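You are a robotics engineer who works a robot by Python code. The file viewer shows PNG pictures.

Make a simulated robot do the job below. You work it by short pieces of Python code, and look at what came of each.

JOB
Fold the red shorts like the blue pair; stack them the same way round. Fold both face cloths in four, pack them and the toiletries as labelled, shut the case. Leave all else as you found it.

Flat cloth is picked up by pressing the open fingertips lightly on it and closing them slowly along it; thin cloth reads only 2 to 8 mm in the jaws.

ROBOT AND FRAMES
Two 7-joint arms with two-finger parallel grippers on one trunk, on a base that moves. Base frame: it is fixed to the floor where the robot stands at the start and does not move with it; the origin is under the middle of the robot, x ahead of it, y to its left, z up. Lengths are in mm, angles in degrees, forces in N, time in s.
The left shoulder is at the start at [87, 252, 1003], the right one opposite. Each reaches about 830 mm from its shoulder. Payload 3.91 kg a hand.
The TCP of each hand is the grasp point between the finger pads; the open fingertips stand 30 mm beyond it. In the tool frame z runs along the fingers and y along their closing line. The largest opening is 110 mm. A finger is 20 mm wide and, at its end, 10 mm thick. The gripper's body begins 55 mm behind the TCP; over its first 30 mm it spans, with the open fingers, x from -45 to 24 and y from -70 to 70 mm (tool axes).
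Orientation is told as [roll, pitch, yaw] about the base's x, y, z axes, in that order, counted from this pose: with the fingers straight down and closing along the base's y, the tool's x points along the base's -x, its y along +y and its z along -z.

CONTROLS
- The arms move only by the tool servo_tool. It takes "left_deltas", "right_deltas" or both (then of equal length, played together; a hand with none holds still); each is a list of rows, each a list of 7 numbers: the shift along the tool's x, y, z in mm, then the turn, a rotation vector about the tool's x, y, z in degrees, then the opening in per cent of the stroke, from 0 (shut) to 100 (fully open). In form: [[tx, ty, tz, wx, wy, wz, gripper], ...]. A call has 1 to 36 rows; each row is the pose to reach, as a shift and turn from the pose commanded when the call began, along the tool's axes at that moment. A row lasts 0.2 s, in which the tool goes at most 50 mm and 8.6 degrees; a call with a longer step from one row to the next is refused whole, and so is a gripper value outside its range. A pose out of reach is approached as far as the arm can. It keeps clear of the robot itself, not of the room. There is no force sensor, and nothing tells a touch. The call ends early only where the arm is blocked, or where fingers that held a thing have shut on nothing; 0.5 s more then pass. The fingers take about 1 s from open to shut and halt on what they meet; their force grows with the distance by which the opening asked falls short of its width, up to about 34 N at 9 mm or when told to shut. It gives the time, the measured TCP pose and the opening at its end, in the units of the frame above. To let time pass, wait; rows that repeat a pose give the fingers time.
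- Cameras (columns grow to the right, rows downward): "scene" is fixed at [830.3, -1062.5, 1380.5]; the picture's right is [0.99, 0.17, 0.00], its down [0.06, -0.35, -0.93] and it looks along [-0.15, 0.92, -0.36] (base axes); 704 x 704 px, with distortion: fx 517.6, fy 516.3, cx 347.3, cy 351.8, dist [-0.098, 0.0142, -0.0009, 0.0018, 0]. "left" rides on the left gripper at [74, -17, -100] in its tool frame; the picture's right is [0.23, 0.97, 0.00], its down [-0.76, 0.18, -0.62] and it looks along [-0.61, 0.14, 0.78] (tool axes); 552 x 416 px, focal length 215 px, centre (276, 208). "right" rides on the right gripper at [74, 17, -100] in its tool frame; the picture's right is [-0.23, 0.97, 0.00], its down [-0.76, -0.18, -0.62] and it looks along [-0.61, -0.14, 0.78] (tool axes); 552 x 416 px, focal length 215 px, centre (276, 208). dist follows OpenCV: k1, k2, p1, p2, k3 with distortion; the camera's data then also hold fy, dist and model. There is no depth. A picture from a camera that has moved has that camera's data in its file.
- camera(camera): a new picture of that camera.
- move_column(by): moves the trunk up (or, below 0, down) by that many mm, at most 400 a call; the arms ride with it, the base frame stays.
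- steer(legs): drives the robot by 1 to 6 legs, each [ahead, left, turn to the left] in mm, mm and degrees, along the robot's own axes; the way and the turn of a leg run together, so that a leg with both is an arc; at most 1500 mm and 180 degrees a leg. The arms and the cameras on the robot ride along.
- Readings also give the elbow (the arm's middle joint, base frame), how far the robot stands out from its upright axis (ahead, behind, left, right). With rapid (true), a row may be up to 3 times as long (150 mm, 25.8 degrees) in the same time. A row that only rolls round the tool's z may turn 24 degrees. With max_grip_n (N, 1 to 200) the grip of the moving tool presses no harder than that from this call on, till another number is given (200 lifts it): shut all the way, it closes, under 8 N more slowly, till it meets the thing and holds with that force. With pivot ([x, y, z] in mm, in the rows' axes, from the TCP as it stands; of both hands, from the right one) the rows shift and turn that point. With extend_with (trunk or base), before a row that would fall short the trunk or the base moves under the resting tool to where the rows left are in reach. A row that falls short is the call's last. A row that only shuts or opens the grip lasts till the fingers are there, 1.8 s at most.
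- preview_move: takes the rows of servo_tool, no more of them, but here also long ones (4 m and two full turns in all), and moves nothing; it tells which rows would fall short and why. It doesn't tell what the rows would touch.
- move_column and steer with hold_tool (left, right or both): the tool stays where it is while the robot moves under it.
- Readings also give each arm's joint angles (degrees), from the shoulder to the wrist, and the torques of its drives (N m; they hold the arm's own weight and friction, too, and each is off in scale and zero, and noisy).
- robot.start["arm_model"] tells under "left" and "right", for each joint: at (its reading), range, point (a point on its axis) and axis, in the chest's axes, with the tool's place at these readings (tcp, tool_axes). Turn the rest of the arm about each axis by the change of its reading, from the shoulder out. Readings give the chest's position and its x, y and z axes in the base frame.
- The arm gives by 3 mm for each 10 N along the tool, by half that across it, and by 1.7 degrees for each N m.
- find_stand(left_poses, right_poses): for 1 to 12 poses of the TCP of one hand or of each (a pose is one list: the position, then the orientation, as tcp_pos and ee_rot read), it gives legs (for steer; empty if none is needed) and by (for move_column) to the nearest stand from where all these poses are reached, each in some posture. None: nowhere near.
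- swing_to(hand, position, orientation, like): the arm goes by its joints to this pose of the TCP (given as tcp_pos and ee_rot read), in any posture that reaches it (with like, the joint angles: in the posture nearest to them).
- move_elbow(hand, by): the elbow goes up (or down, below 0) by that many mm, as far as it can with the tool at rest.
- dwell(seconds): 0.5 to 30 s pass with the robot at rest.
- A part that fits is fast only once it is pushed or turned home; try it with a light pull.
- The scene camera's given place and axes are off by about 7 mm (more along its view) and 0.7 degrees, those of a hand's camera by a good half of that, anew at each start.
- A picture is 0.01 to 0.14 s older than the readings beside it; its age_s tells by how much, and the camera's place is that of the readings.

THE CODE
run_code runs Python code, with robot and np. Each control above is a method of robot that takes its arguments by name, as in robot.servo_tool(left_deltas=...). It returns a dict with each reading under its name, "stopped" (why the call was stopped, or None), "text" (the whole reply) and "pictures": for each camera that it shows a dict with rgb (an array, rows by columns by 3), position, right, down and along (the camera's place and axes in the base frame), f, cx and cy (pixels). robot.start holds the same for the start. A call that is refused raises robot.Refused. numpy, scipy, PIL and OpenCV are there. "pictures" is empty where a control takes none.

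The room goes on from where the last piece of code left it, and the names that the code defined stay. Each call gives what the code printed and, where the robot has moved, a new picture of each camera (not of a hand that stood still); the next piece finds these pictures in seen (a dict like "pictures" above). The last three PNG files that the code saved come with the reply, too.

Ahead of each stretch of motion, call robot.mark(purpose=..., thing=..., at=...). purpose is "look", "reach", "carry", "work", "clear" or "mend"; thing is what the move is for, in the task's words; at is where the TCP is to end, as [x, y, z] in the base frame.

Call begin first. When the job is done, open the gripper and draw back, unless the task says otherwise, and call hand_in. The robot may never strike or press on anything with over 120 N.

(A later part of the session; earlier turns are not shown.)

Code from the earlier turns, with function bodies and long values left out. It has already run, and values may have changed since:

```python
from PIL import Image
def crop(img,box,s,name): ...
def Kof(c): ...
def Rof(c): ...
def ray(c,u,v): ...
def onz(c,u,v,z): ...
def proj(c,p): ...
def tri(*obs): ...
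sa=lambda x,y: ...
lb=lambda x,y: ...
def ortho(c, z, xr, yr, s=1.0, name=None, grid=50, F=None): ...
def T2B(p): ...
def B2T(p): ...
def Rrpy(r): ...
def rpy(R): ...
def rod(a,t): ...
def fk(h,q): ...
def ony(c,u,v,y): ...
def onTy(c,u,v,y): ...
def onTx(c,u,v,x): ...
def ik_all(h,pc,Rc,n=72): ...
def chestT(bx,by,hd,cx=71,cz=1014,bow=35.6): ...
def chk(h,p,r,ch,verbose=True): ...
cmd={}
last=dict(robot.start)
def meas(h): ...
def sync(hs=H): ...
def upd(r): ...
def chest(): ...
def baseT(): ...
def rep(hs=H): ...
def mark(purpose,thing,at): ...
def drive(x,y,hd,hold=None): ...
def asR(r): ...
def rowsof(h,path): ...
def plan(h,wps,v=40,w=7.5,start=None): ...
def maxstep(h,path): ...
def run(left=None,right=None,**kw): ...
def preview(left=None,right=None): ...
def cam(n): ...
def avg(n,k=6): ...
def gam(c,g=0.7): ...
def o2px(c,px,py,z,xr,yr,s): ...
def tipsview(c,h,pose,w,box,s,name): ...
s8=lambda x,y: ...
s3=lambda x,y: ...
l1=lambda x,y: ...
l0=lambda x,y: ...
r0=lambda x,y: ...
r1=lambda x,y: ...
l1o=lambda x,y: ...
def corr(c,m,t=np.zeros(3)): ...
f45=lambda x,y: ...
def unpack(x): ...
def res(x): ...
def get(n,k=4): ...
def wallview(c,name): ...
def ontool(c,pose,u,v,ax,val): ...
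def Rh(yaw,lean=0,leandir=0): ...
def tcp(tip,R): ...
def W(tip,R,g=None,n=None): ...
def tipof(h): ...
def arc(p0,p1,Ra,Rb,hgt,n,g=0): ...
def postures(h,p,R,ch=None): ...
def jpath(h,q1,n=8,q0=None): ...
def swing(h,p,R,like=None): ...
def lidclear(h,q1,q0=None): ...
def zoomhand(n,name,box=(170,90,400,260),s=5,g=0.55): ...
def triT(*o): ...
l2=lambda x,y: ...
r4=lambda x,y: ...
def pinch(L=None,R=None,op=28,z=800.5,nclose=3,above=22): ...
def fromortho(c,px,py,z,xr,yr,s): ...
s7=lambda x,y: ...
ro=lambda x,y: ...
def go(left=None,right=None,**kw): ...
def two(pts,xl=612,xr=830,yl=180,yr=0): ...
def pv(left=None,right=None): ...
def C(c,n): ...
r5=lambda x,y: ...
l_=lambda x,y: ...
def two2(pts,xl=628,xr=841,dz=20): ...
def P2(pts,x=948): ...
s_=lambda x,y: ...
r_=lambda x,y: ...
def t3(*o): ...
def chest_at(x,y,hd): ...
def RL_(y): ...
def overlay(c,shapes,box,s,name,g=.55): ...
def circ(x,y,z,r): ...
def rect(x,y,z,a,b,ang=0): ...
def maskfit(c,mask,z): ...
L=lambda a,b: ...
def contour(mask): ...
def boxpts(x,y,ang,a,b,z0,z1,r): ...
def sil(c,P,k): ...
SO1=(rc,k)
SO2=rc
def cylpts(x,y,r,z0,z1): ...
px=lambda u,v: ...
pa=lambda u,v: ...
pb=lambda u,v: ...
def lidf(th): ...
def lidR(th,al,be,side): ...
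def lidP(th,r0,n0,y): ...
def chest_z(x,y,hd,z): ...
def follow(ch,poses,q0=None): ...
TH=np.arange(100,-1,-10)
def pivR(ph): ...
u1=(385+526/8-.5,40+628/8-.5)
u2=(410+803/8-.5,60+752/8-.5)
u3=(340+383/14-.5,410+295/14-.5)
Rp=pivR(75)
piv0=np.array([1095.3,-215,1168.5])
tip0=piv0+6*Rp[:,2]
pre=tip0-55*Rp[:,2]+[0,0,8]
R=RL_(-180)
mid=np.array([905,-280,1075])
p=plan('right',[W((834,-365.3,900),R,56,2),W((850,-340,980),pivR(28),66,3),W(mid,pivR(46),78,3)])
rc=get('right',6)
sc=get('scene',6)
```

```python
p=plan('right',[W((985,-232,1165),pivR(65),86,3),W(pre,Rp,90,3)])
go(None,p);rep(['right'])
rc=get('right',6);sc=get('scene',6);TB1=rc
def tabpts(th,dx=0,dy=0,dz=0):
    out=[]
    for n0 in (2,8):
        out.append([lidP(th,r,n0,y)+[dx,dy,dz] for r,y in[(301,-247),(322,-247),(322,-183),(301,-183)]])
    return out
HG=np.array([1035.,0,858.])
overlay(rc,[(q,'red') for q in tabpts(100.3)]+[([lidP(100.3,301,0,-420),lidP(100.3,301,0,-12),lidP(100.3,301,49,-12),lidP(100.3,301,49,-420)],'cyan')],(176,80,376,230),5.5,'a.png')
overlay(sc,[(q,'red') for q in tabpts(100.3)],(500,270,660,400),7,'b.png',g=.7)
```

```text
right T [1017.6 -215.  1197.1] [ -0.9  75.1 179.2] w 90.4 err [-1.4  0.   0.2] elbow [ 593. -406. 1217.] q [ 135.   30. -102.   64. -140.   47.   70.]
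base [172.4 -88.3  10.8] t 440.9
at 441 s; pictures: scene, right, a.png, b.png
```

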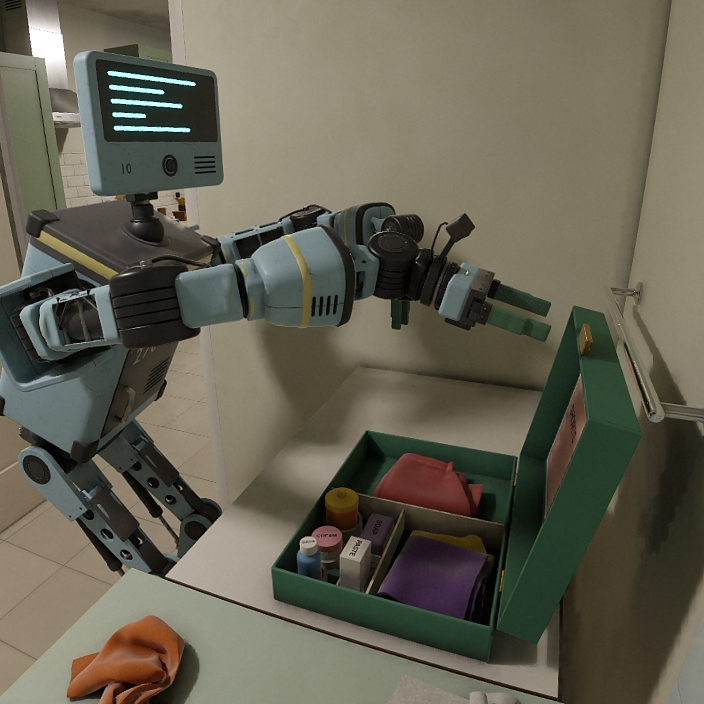

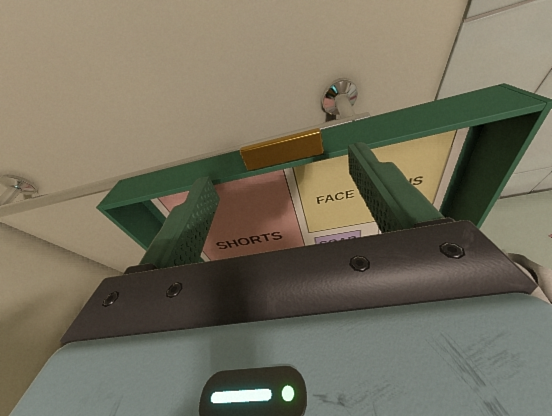

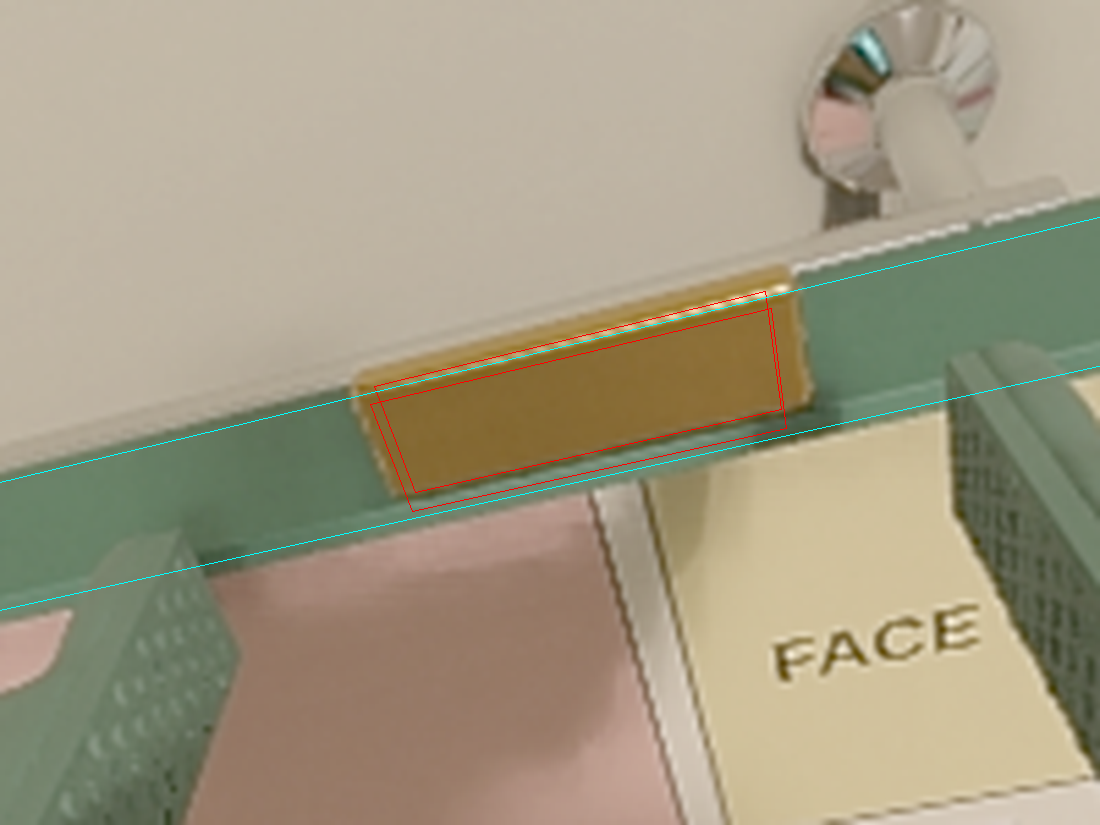

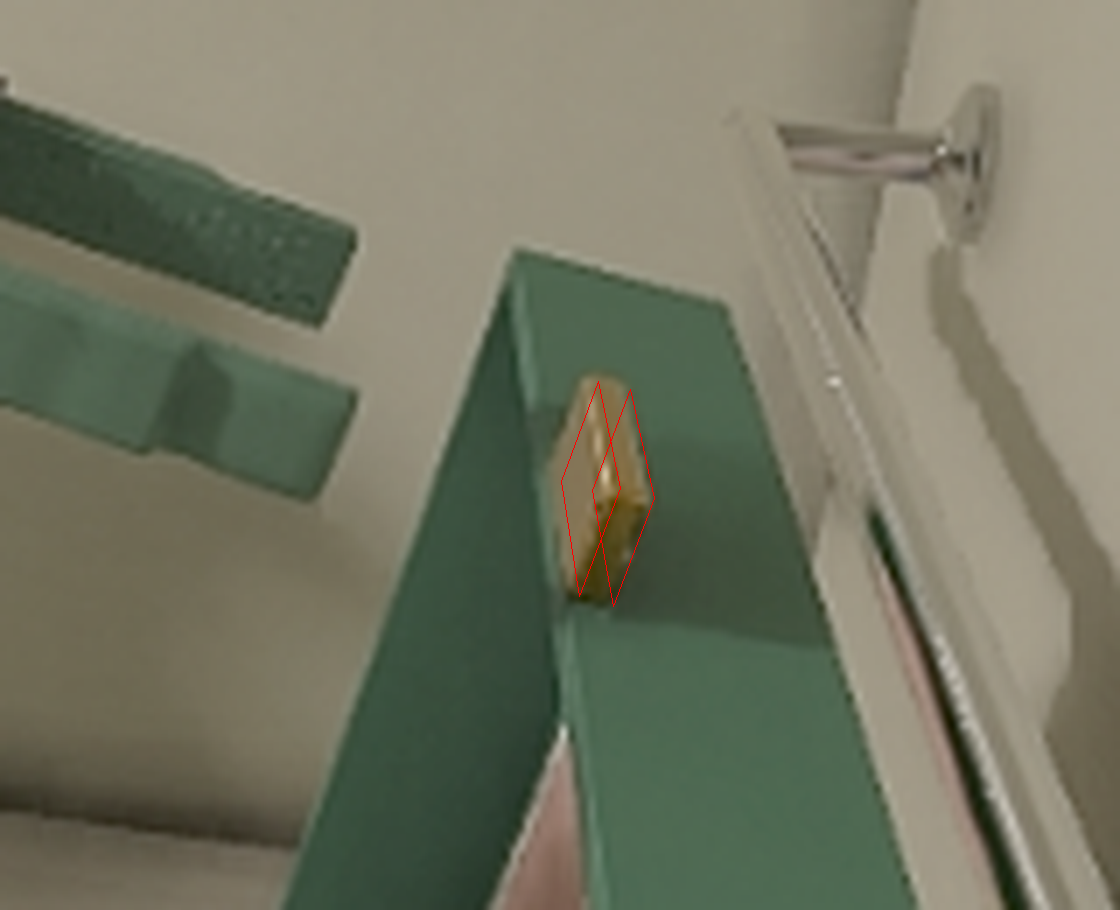

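```python
ps=lambda u,v:(500+u/7-.5,270+v/7-.5);ph=lambda u,v:(176+u/5.5-.5,80+v/5.5-.5)
t=tipof('right');print('tip',t)
a=(onTy(sc,*ps(359,391),-268)+onTy(sc,*ps(313,502),-268))/2;b=(onTy(sc,*ps(360,234),-170)+onTy(sc,*ps(318,328),-170))/2
print(a,b,a-t,b-t)
for n,uv,y in[('near base in',(567,597),-250),('near base out',(605,604),-250),('near top in',(607,490),-250),('near top out',(648,497),-250),('far top in',(585,373),-180),('far top out',(625,378),-180)]:
    print(n,onTy(sc,*ps(*uv),y))
print(t3((sc,*ps(567,597)),(rc,*ph(815,405))),t3((sc,*ps(607,490)),(rc,*ph(797,283))),t3((sc,*ps(585,373)),(rc,*ph(351,392))))
for z in (1152,1155,1158,1161):
    print(z,B2T(onz(rc,*ph(815,405),z)),B2T(onz(rc,*ph(395,497),z)))
for z in (1173,1176,1179,1182):
    print(z,B2T(onz(rc,*ph(797,283),z)),B2T(onz(rc,*ph(351,392),z)))
# lid's front corners (rim side), width known
for z in (1152,1155,1158,1161):
    print(z,B2T(onz(rc,551.5,103,z)),B2T(onz(rc,96,207.5,z)))
```

```text
tip [1046.6 -214.9 1189.4]
[1045.8 -268.  1183.4] [1045.7 -170.  1185.6] [ -0.8 -53.1  -6. ] [-0.9 44.9 -3.8]
near base in [1088.5 -250.  1154.6]
near base out [1094.9 -250.  1154.1]
near top in [1092.1 -250.  1175. ]
near top out [1099.  -250.  1174.5]
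far top in [1092.2 -180.  1174.9]
far top out [1099.5 -180.  1174.7]
(array([1089.3, -252.1, 1156.5]), [1.6, 1.6]) (array([1093. , -251.4, 1176.9]), [1.7, 1.7]) (array([1092.9, -181.5, 1176.8]), [1.7, 1.7])
1152 [1096.8 -252.6 1152. ] [1097.5 -179.  1152. ]
1155 [1093.5 -252.1 1155. ] [1094.1 -180.1 1155. ]
1158 [1090.1 -251.7 1158. ] [1090.7 -181.3 1158. ]
1161 [1086.7 -251.2 1161. ] [1087.3 -182.4 1161. ]
1173 [1101.3 -251.9 1173. ] [1101.  -178.8 1173. ]
1176 [1097.1 -251.4 1176. ] [1096.8 -180.2 1176. ]
1179 [1093.  -250.9 1179. ] [1092.7 -181.6 1179. ]
1182 [1088.9 -250.3 1182. ] [1088.6 -182.9 1182. ]
1152 [1095.5 -430.  1152. ] [1092.    -7.1 1152. ]
1155 [1092.2 -425.6 1155. ] [1088.8  -12.  1155. ]
1158 [1088.8 -421.3 1158. ] [1085.5  -16.9 1158. ]
1161 [1085.4 -416.9 1161. ] [1082.2  -21.8 1161. ]
at 441 s; pictures: none, as the robot has not moved
```

```python
piv0=np.array([1095.8,-216.3,1172.]);tip0=piv0+7*Rp[:,2]
mark('reach','case lid',tcp(tip0,Rp))
go(None,plan('right',[W(tip0-18*Rp[:,2]+[0,0,1.5],Rp,90,2),W(tip0,Rp,86,2)]));rep(['right'])
rc=get('right',6);sc=get('scene',6);print(tipof('right'),tip0)
crop(gam(rc,.55)['rgb'],(176,80,376,230),5.5,'a.png')
crop(gam(sc,.7)['rgb'],(520,290,640,390),9,'b.png')
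```

```text
right T [1072.5 -216.5 1177.7] [ -0.5  74.7 179.5] w 87.2 err [-1.1 -0.2 -0.3] elbow [ 609. -342. 1194.] q [ 130.   19. -101.   38. -132.   36.   58.]
base [172.4 -88.3  10.8] t 442.1
[1101.5 -216.5 1169.8] [1102.6 -216.3 1170.2]
at 442 s; pictures: scene, right, a.png, b.png
```

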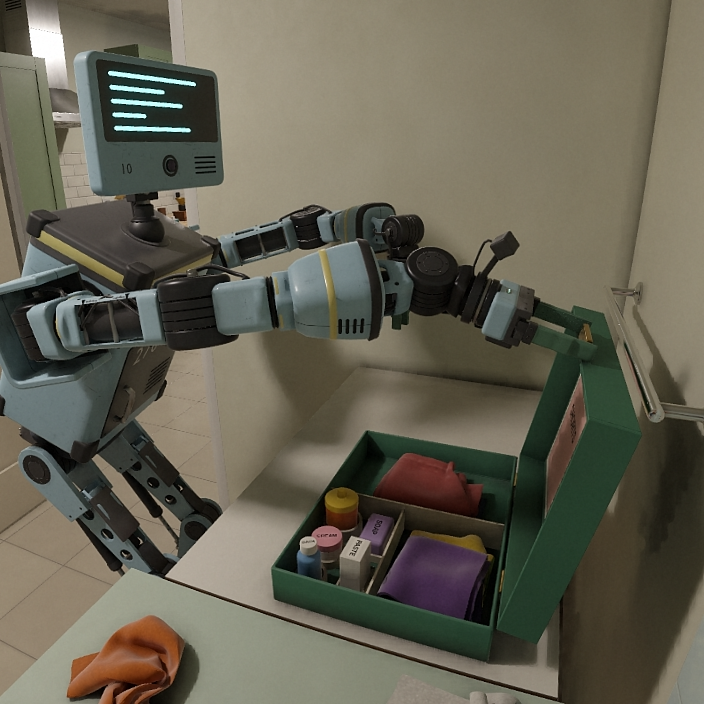

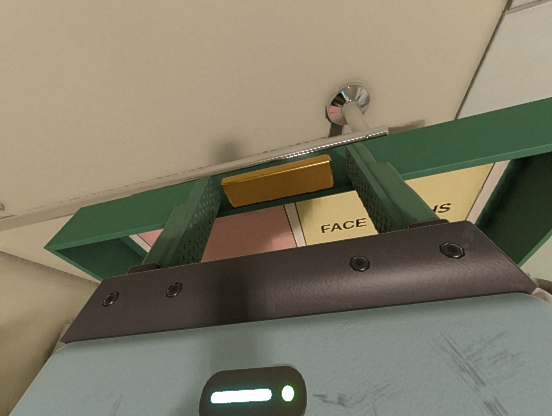

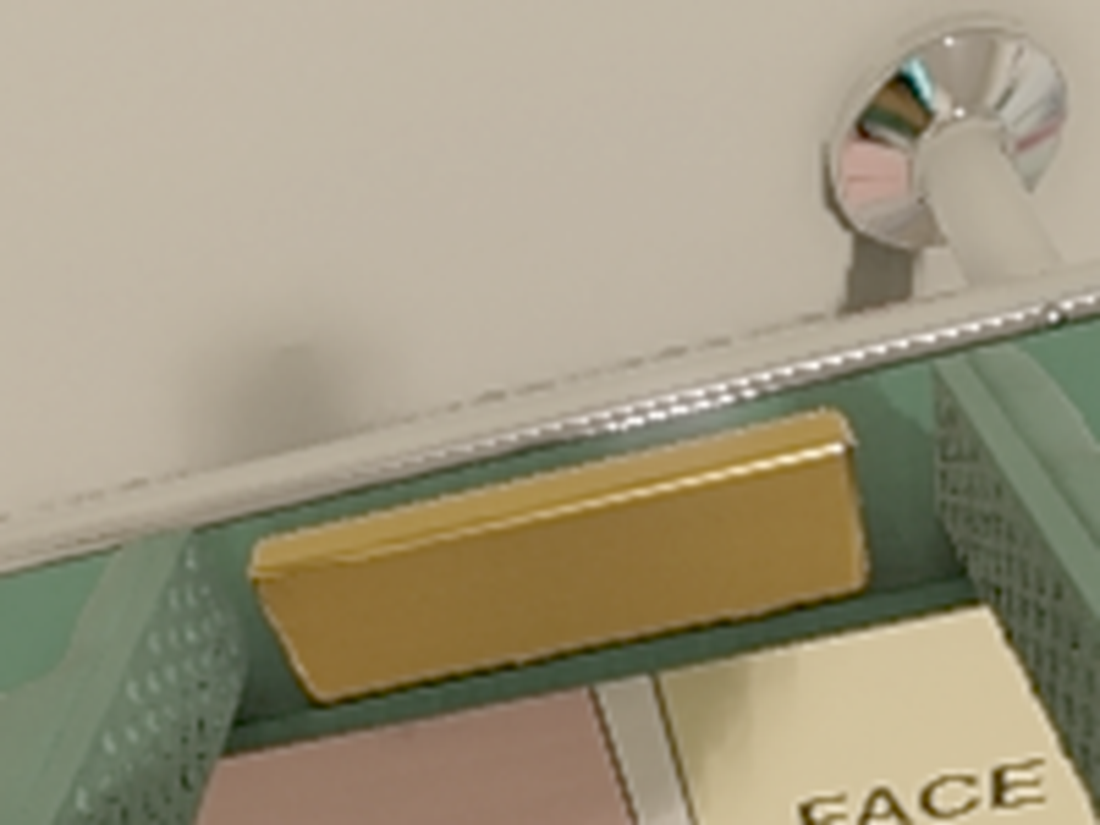

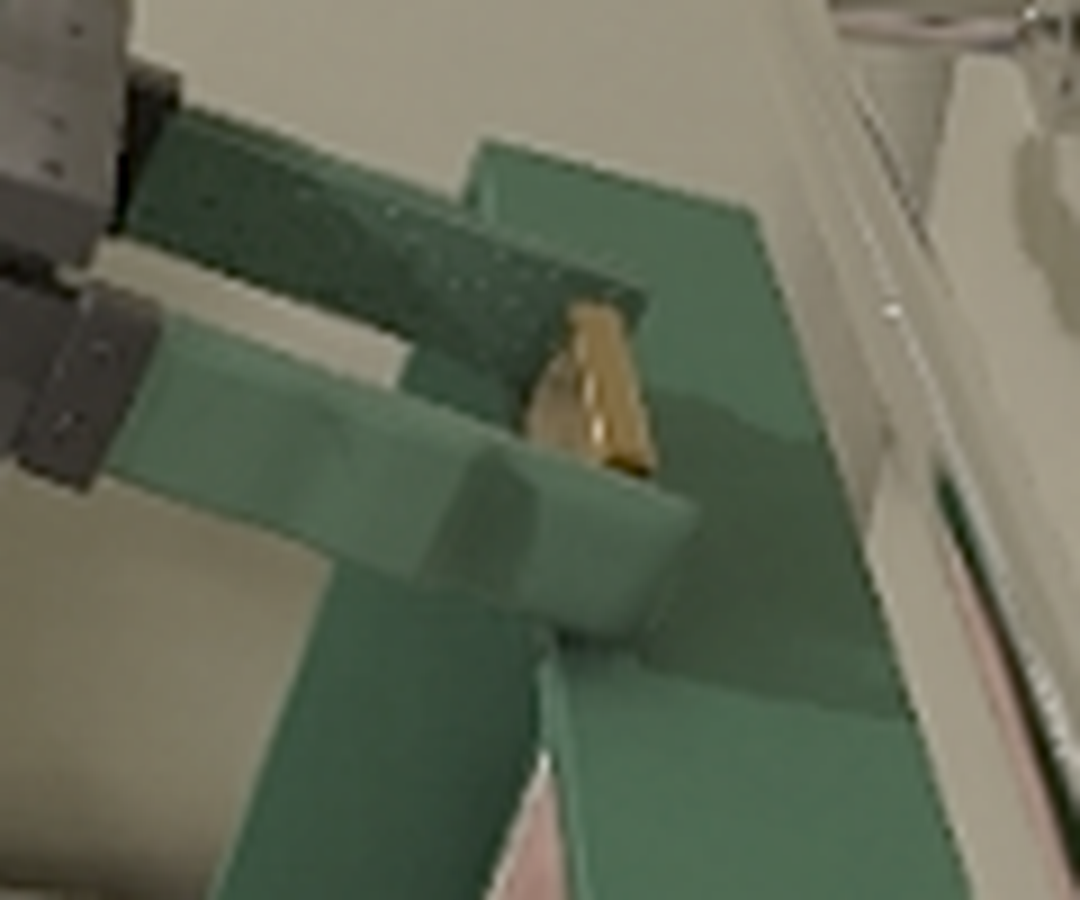

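```python
mark('work','case lid',tcp(tip0,Rp))
go(None,plan('right',[W(tip0,Rp,0,1)]),max_grip_n=22);rep(['right'])
def edge(c,uvA,uvB,wd):
    oa,ra=ray(c,*uvA);ob,rb=ray(c,*uvB);o=B2T(oa);ra=B2T(ra);rb=B2T(rb)
    s=np.linalg.lstsq(np.c_[ra,-rb],np.array([0,wd,0]),rcond=None)[0];return o+(ra*s[0]+rb*s[1])/2
wd=last['right_width']+.3
b=edge(rc,ph(313,704),ph(870,588),wd);tp=edge(rc,ph(249,577),ph(855,445),wd);print(wd,b,tp)
rc2=get('right',6);crop(gam(rc2,.55)['rgb'],(176,80,376,230),5.5,'a.png')
```

```text
right T [1072.5 -215.7 1177.5] [ -0.5  74.7 179.7] w 70.0 err [-1.1  0.6 -0.5] elbow [ 609. -341. 1194.] q [ 130.   19. -101.   38. -132.   36.   57.]
base [172.4 -88.2  10.8] t 443.0
70.3 [1089.1 -215.1 1158.1] [1094.  -214.9 1177.1]
at 443 s; pictures: scene, right, a.png
```

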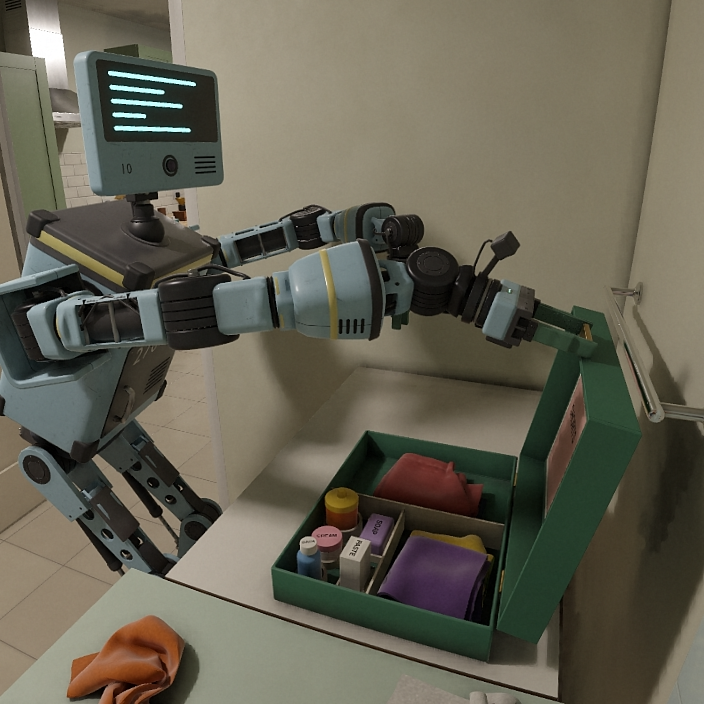

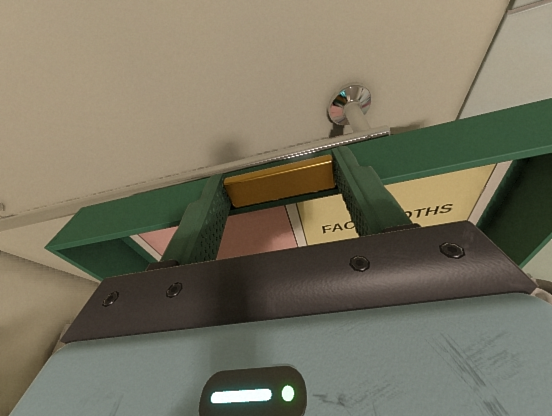

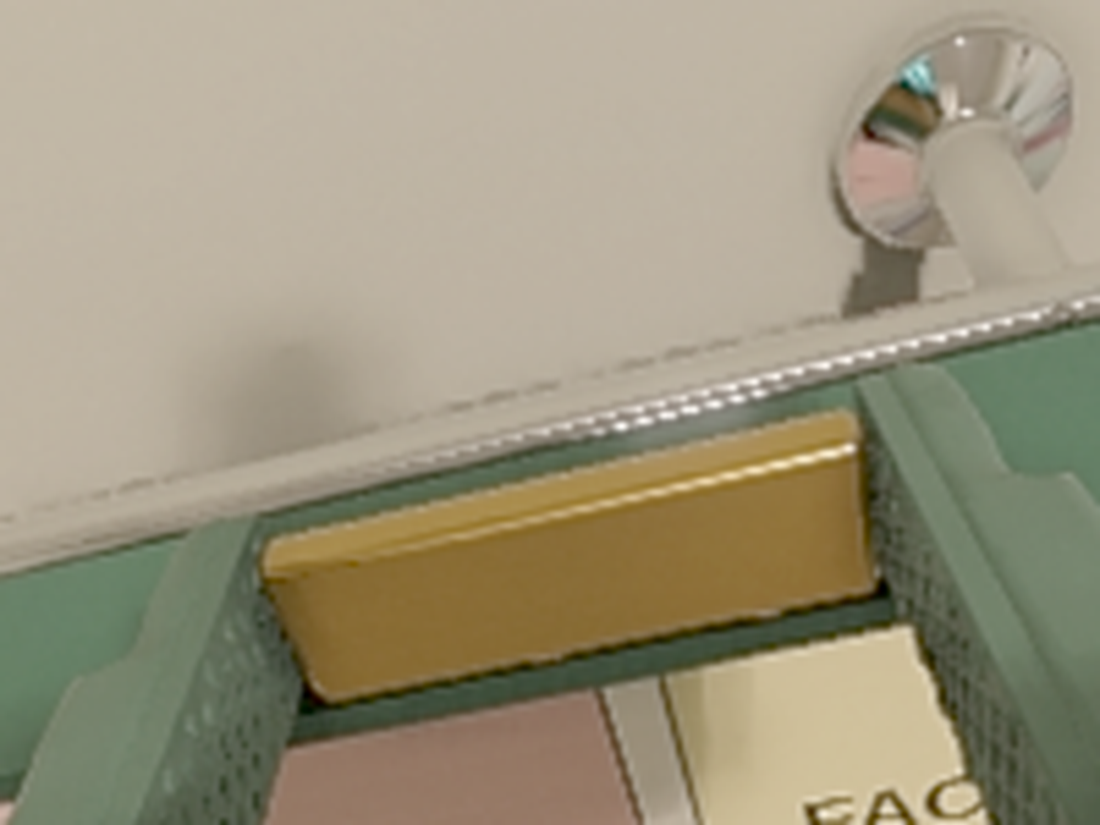

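```python
HG=np.array([1035.,0,858.5]);d=piv0-HG;PS0=np.degrees(np.arctan2(d[2],-d[0]));RA0=np.hypot(d[0],d[2]);PS1=.8;RA1=316.
def lidpose(psi):
    s=(PS0-psi)/(PS0-PS1);ra=RA0+(RA1-RA0)*min(1,s*1.3);R=pivR(75-55*np.clip(s,0,1))
    pv_=HG+np.array([-np.cos(np.radians(psi))*ra,-215.5,np.sin(np.radians(psi))*ra]);return tcp(pv_+7*R[:,2],R),R,0
def ease(a,b,n):
    u=np.arange(1,n+1)/n;return a+(b-a)*(.35*u+.65*(1-np.cos(np.pi*u))/2)
print(PS0,RA0,pv(None,[lidpose(a) for a in ease(PS0,0,30)]))
mark('work','case lid',lidpose(PS1)[0])
go(None,[lidpose(a) for a in ease(PS0,50,15)]);rep(['right'])
rc=get('right',6);sc=get('scene',6)
crop(gam(rc,.55)['rgb'],(176,80,376,230),5.5,'a.png')
u,v=proj(sc,np.array([T2B(tipof('right'))]))[0].round().astype(int)
crop(gam(sc,.7)['rgb'],(u-60,v-50,u+60,v+50),9,'b.png')
```

```text
100.97565517281255 319.3413377563262 every row is in reach
right T [ 813.7 -216.3 1115.6] [  0.5  47.4 180. ] w 69.6 err [-0.6 -0.8 -1.5] elbow [ 550. -496. 1229.] q [ 142.   46. -101.  109. -118.   78.   76.]
base [172.4 -88.3  10.8] t 446.4
at 446 s; pictures: scene, right, a.png, b.png
```

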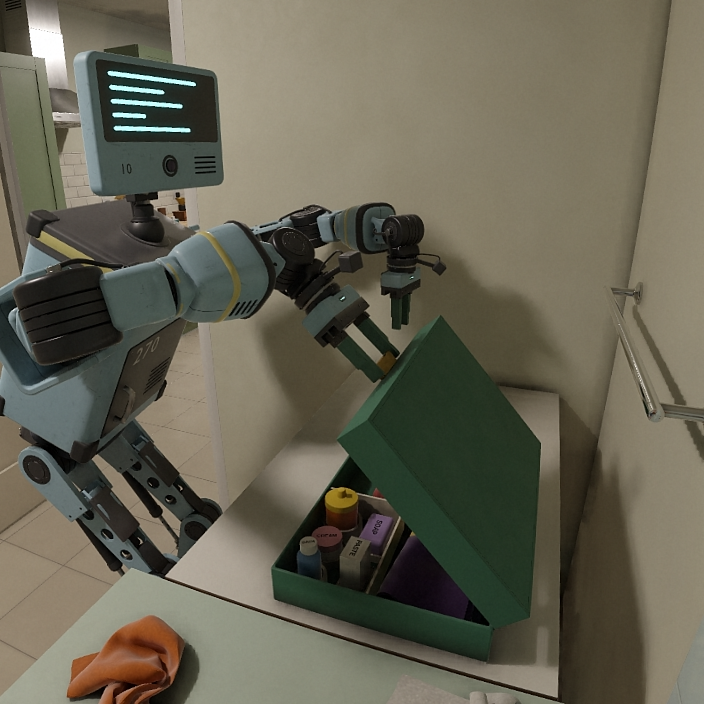

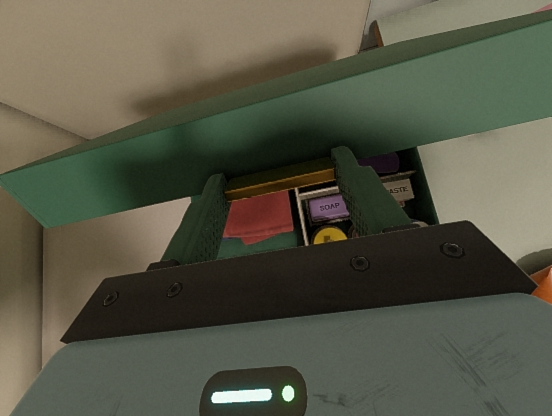

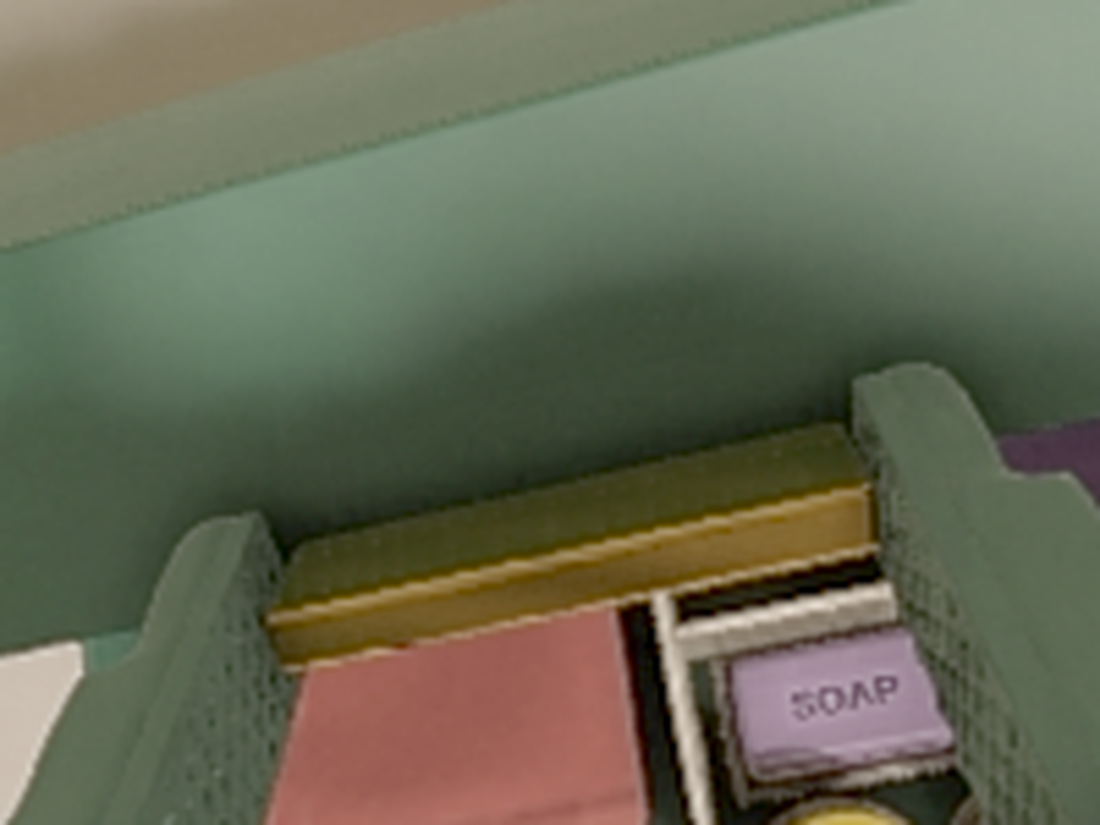

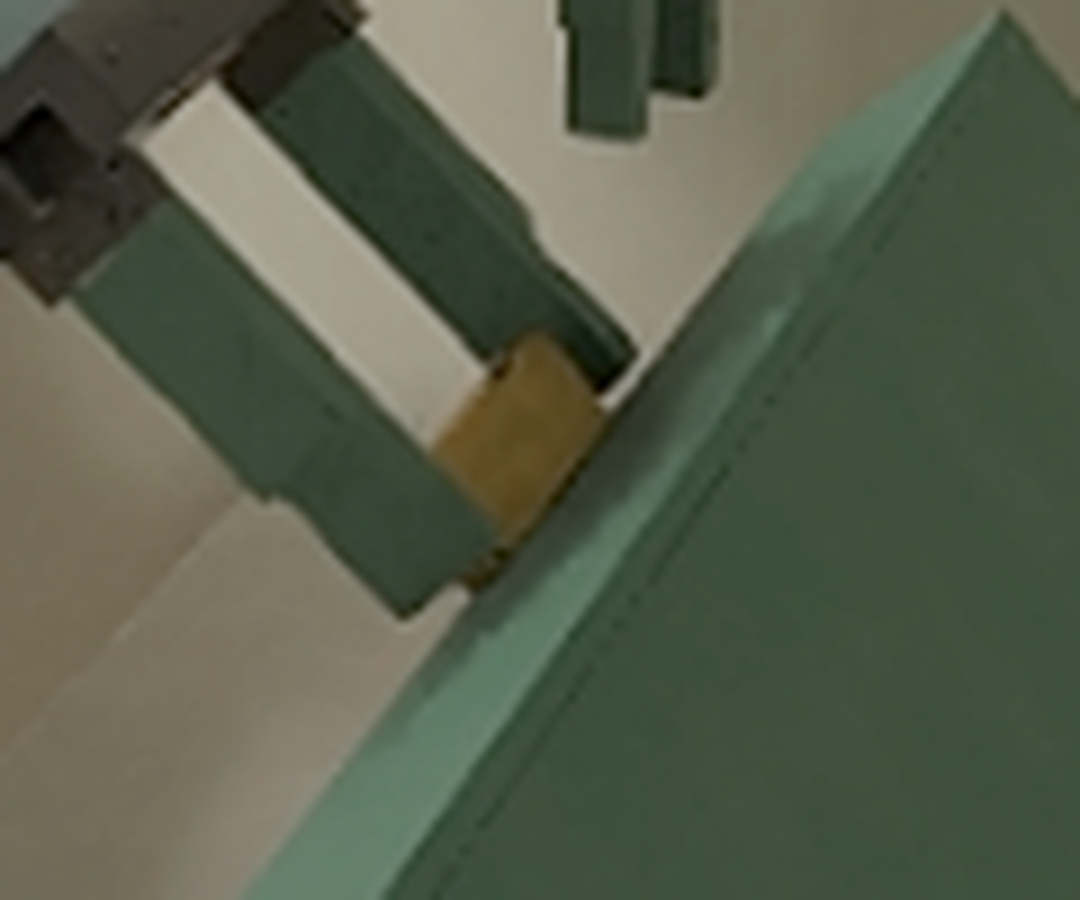

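```python
p,R=meas('right')
for A,B in[((266,620),(870,484)),((297,540),(843,424)),((285,672),(878,548))]: print(R.T@(edge(rc,ph(*A),ph(*B),70.3)-p))
go(None,[lidpose(a) for a in list(ease(50,4,14))+[3,2,1.2,.8]]);rep(['right'])
rc=get('right',6);sc=get('scene',6)
crop(gam(rc,.55)['rgb'],(176,80,376,230),5.5,'a.png')
crop(gam(sc,.7)['rgb'],(250,400,560,680),3.5,'b.png')
```

```text
[ 1.  -0.6 18.9]
[-0.1 -0.3 37.2]
[-5.9 -0.7 17.2]
right T [ 712.5 -215.9  887.6] [   0.3   21.  -179.6] w 70.0 err [ 1.3 -0.4  3.1] elbow [ 563. -502. 1148.] q [ 124.   48. -110.  118. -115.   72.   86.]
base [172.4 -88.3  10.8] t 450.4
at 450 s; pictures: scene, right, a.png, b.png
```

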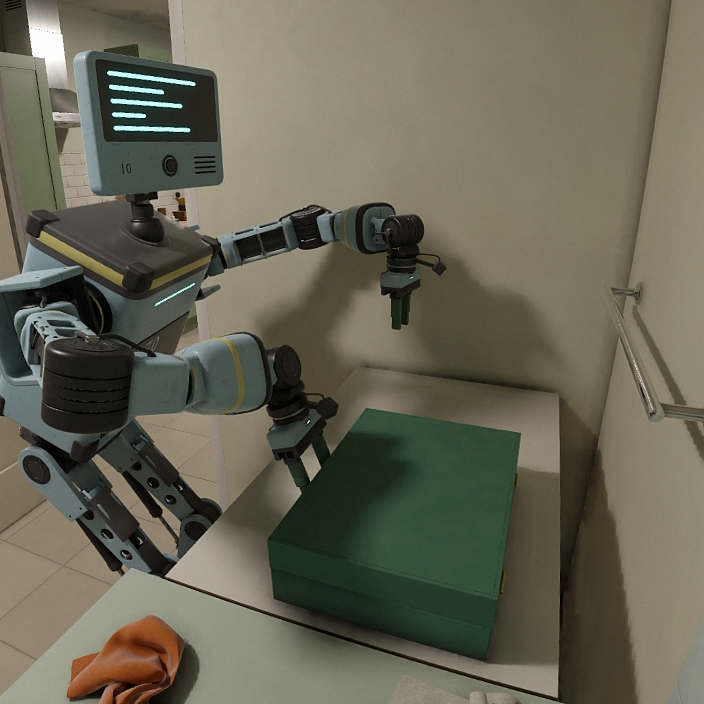

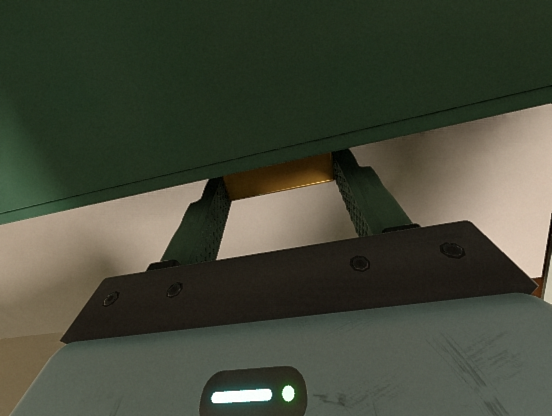

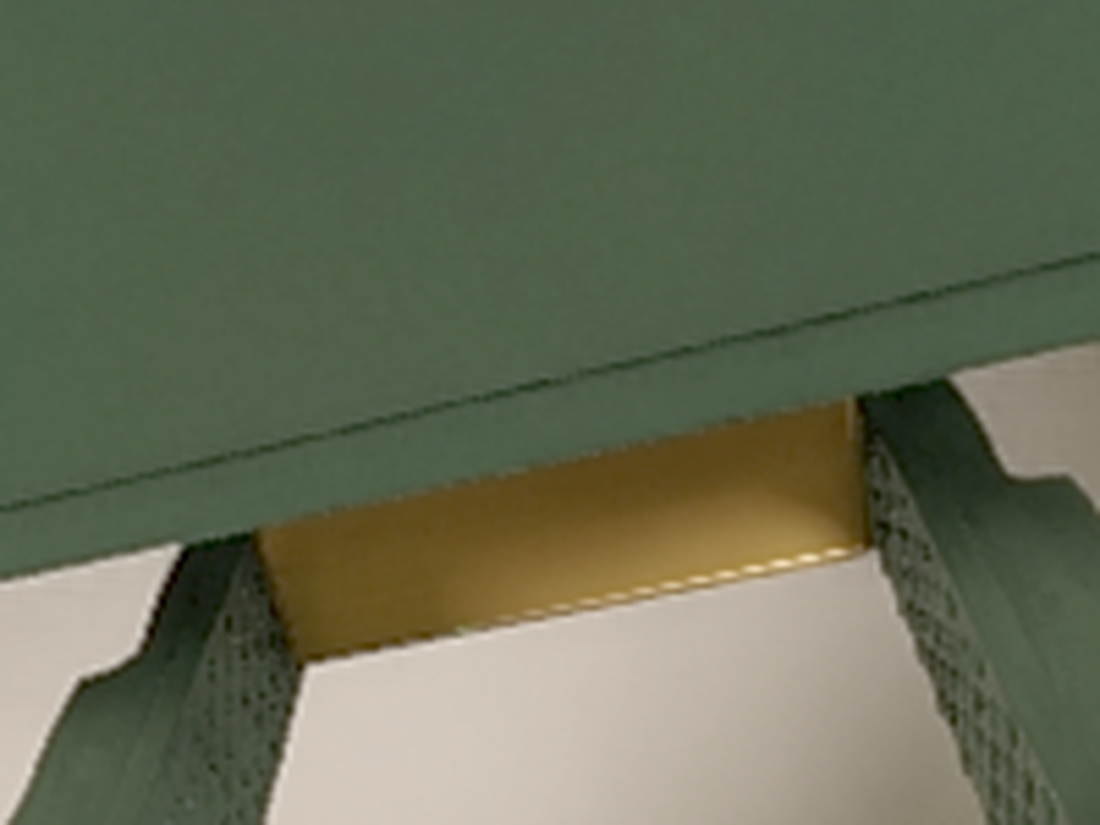

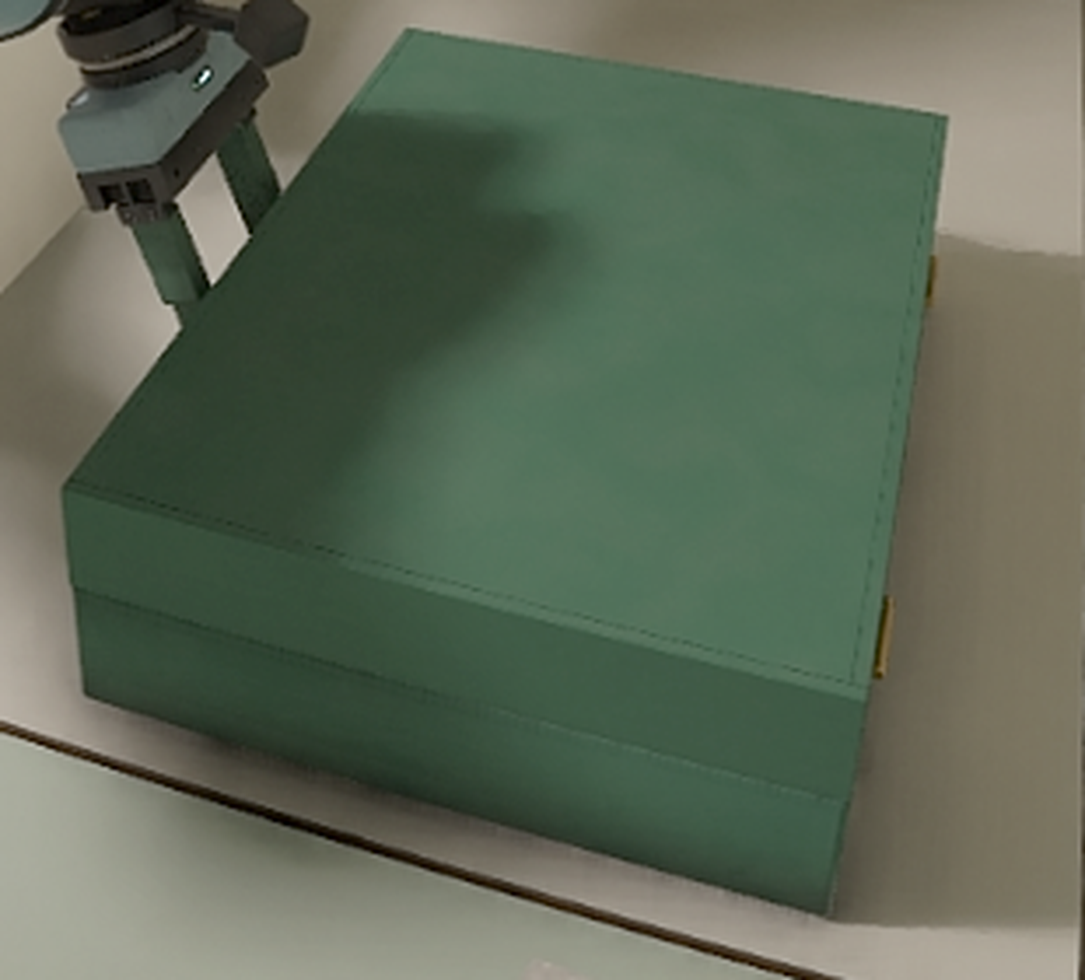

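```python
R=pivR(20);t=cmd['right'][0]+30*R[:,2]
end=np.array([650,-250,1000])
mark('clear','case lid',tcp(end,pivR(12)))
go(None,plan('right',[W(t+[0,0,2.5],R,92,1)]),max_grip_n=200)
go(None,plan('right',[W(t+[-22,0,28],R,100,2),W(end,pivR(12),108,4)]));rep()
rc=get('right',6);sc=get('scene',8);lc=get('left',6)
crop(gam(sc,.6)['rgb'],(255,520,525,680),4,'a.png')
crop(gam(lc,.5)['rgb'],(352,0,552,200),5,'b.png')
s0=robot.start['pictures']['scene']['rgb']
Image.fromarray(np.hstack([s0,sc['rgb']])).save('c.png')
```

```text
left T [ 739.3  214.9 1040.1] [  0.1   0.1 169.9] w 31.2 err [-0.7 -0.1  0.1] elbow [ 462.  350. 1209.] q [ 134.   27. -100.   69.  -76.   92.   21.]
right T [ 643.1 -249.6 1029.3] [  0.1  12.  179.8] w 108.0 err [-0.6  0.4 -0. ] elbow [ 518. -545. 1208.] q [ 142.   57. -101.  127.  -86.   88.   80.]
base [172.5 -88.3  10.8] t 453.1
at 453 s; pictures: scene, right, a.png, b.png, c.png
```

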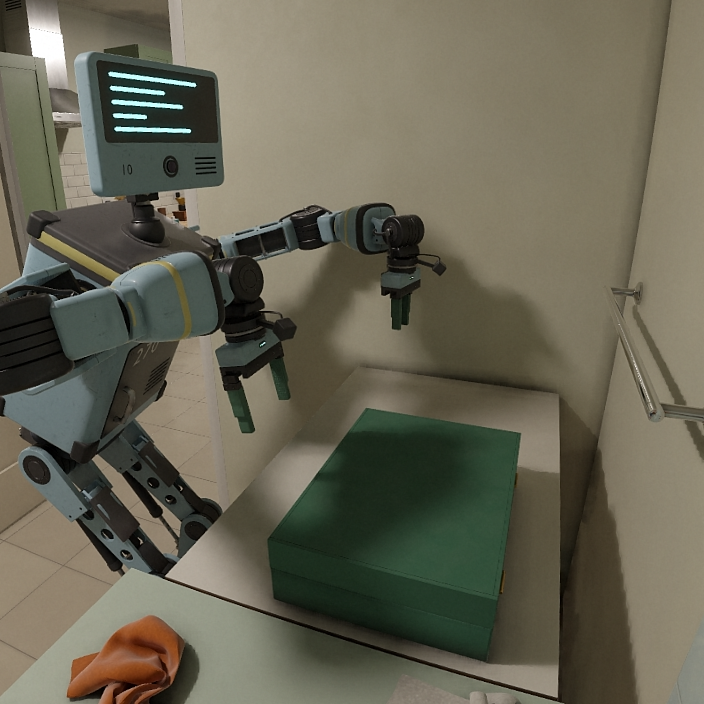

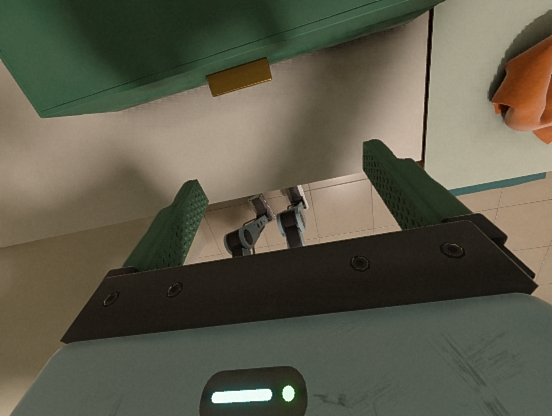

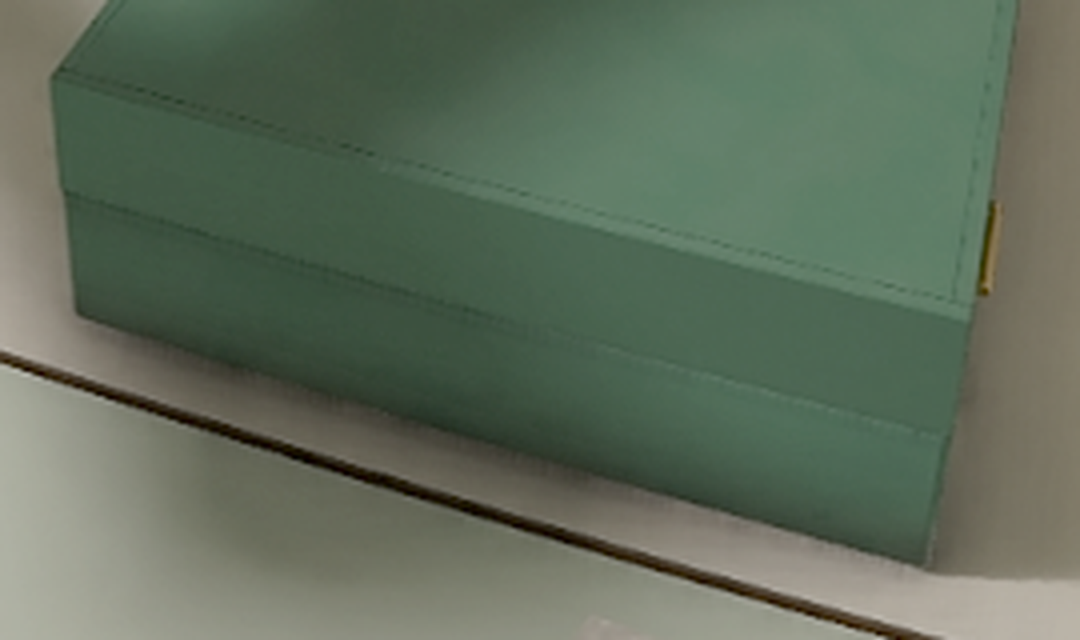

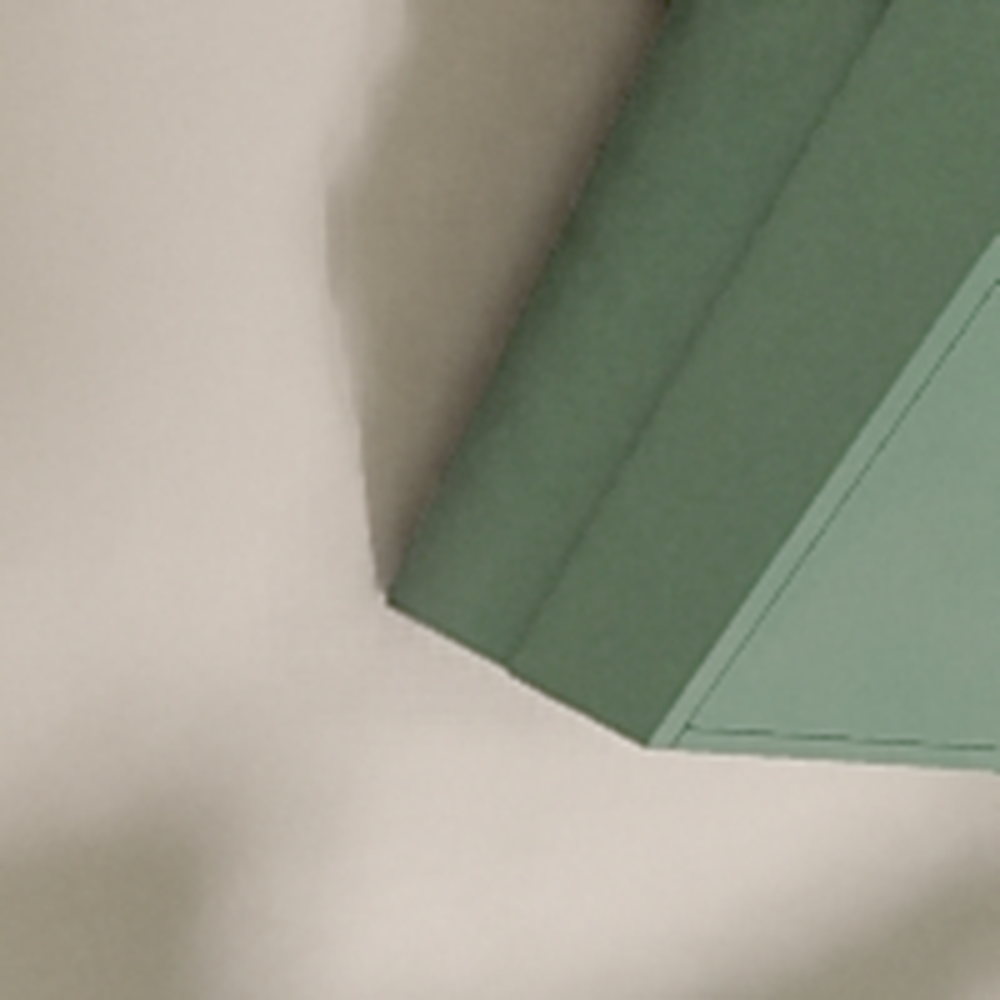

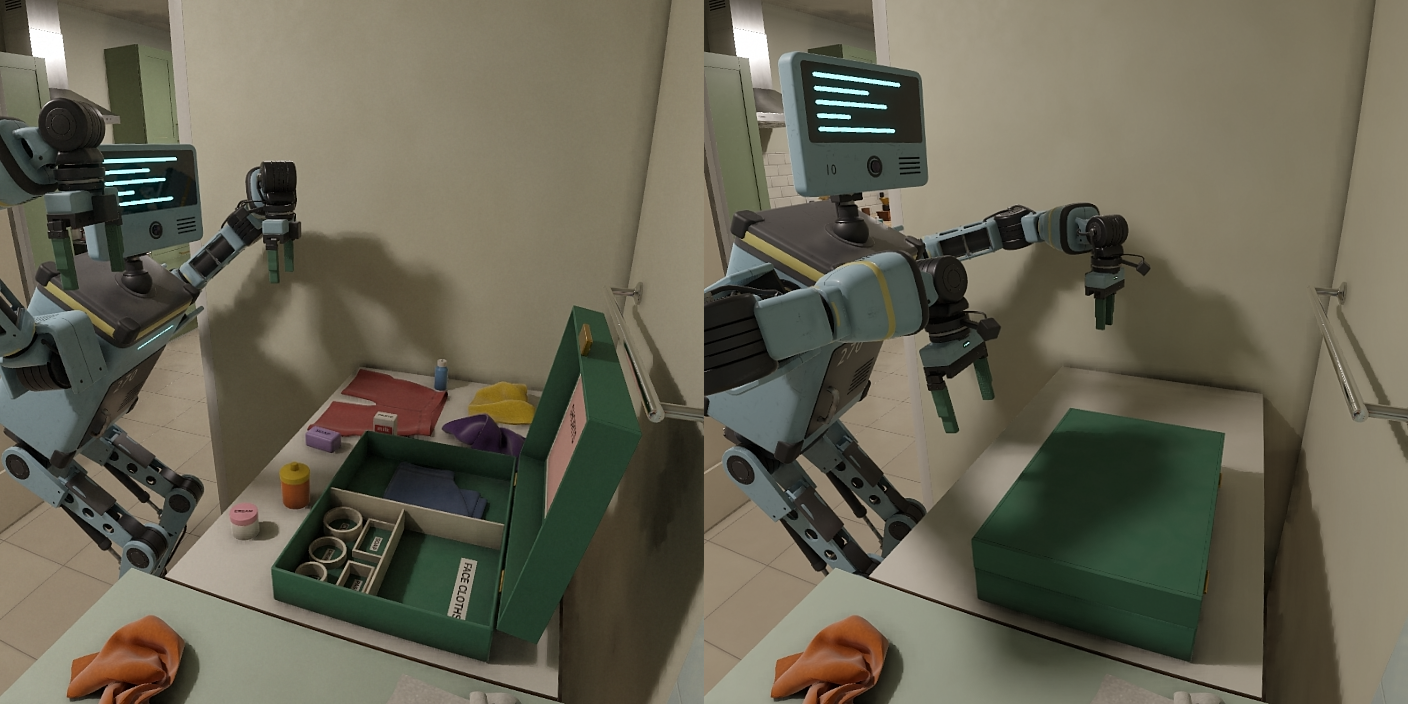

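Request:
hand_in()

```text
Handed in.
```

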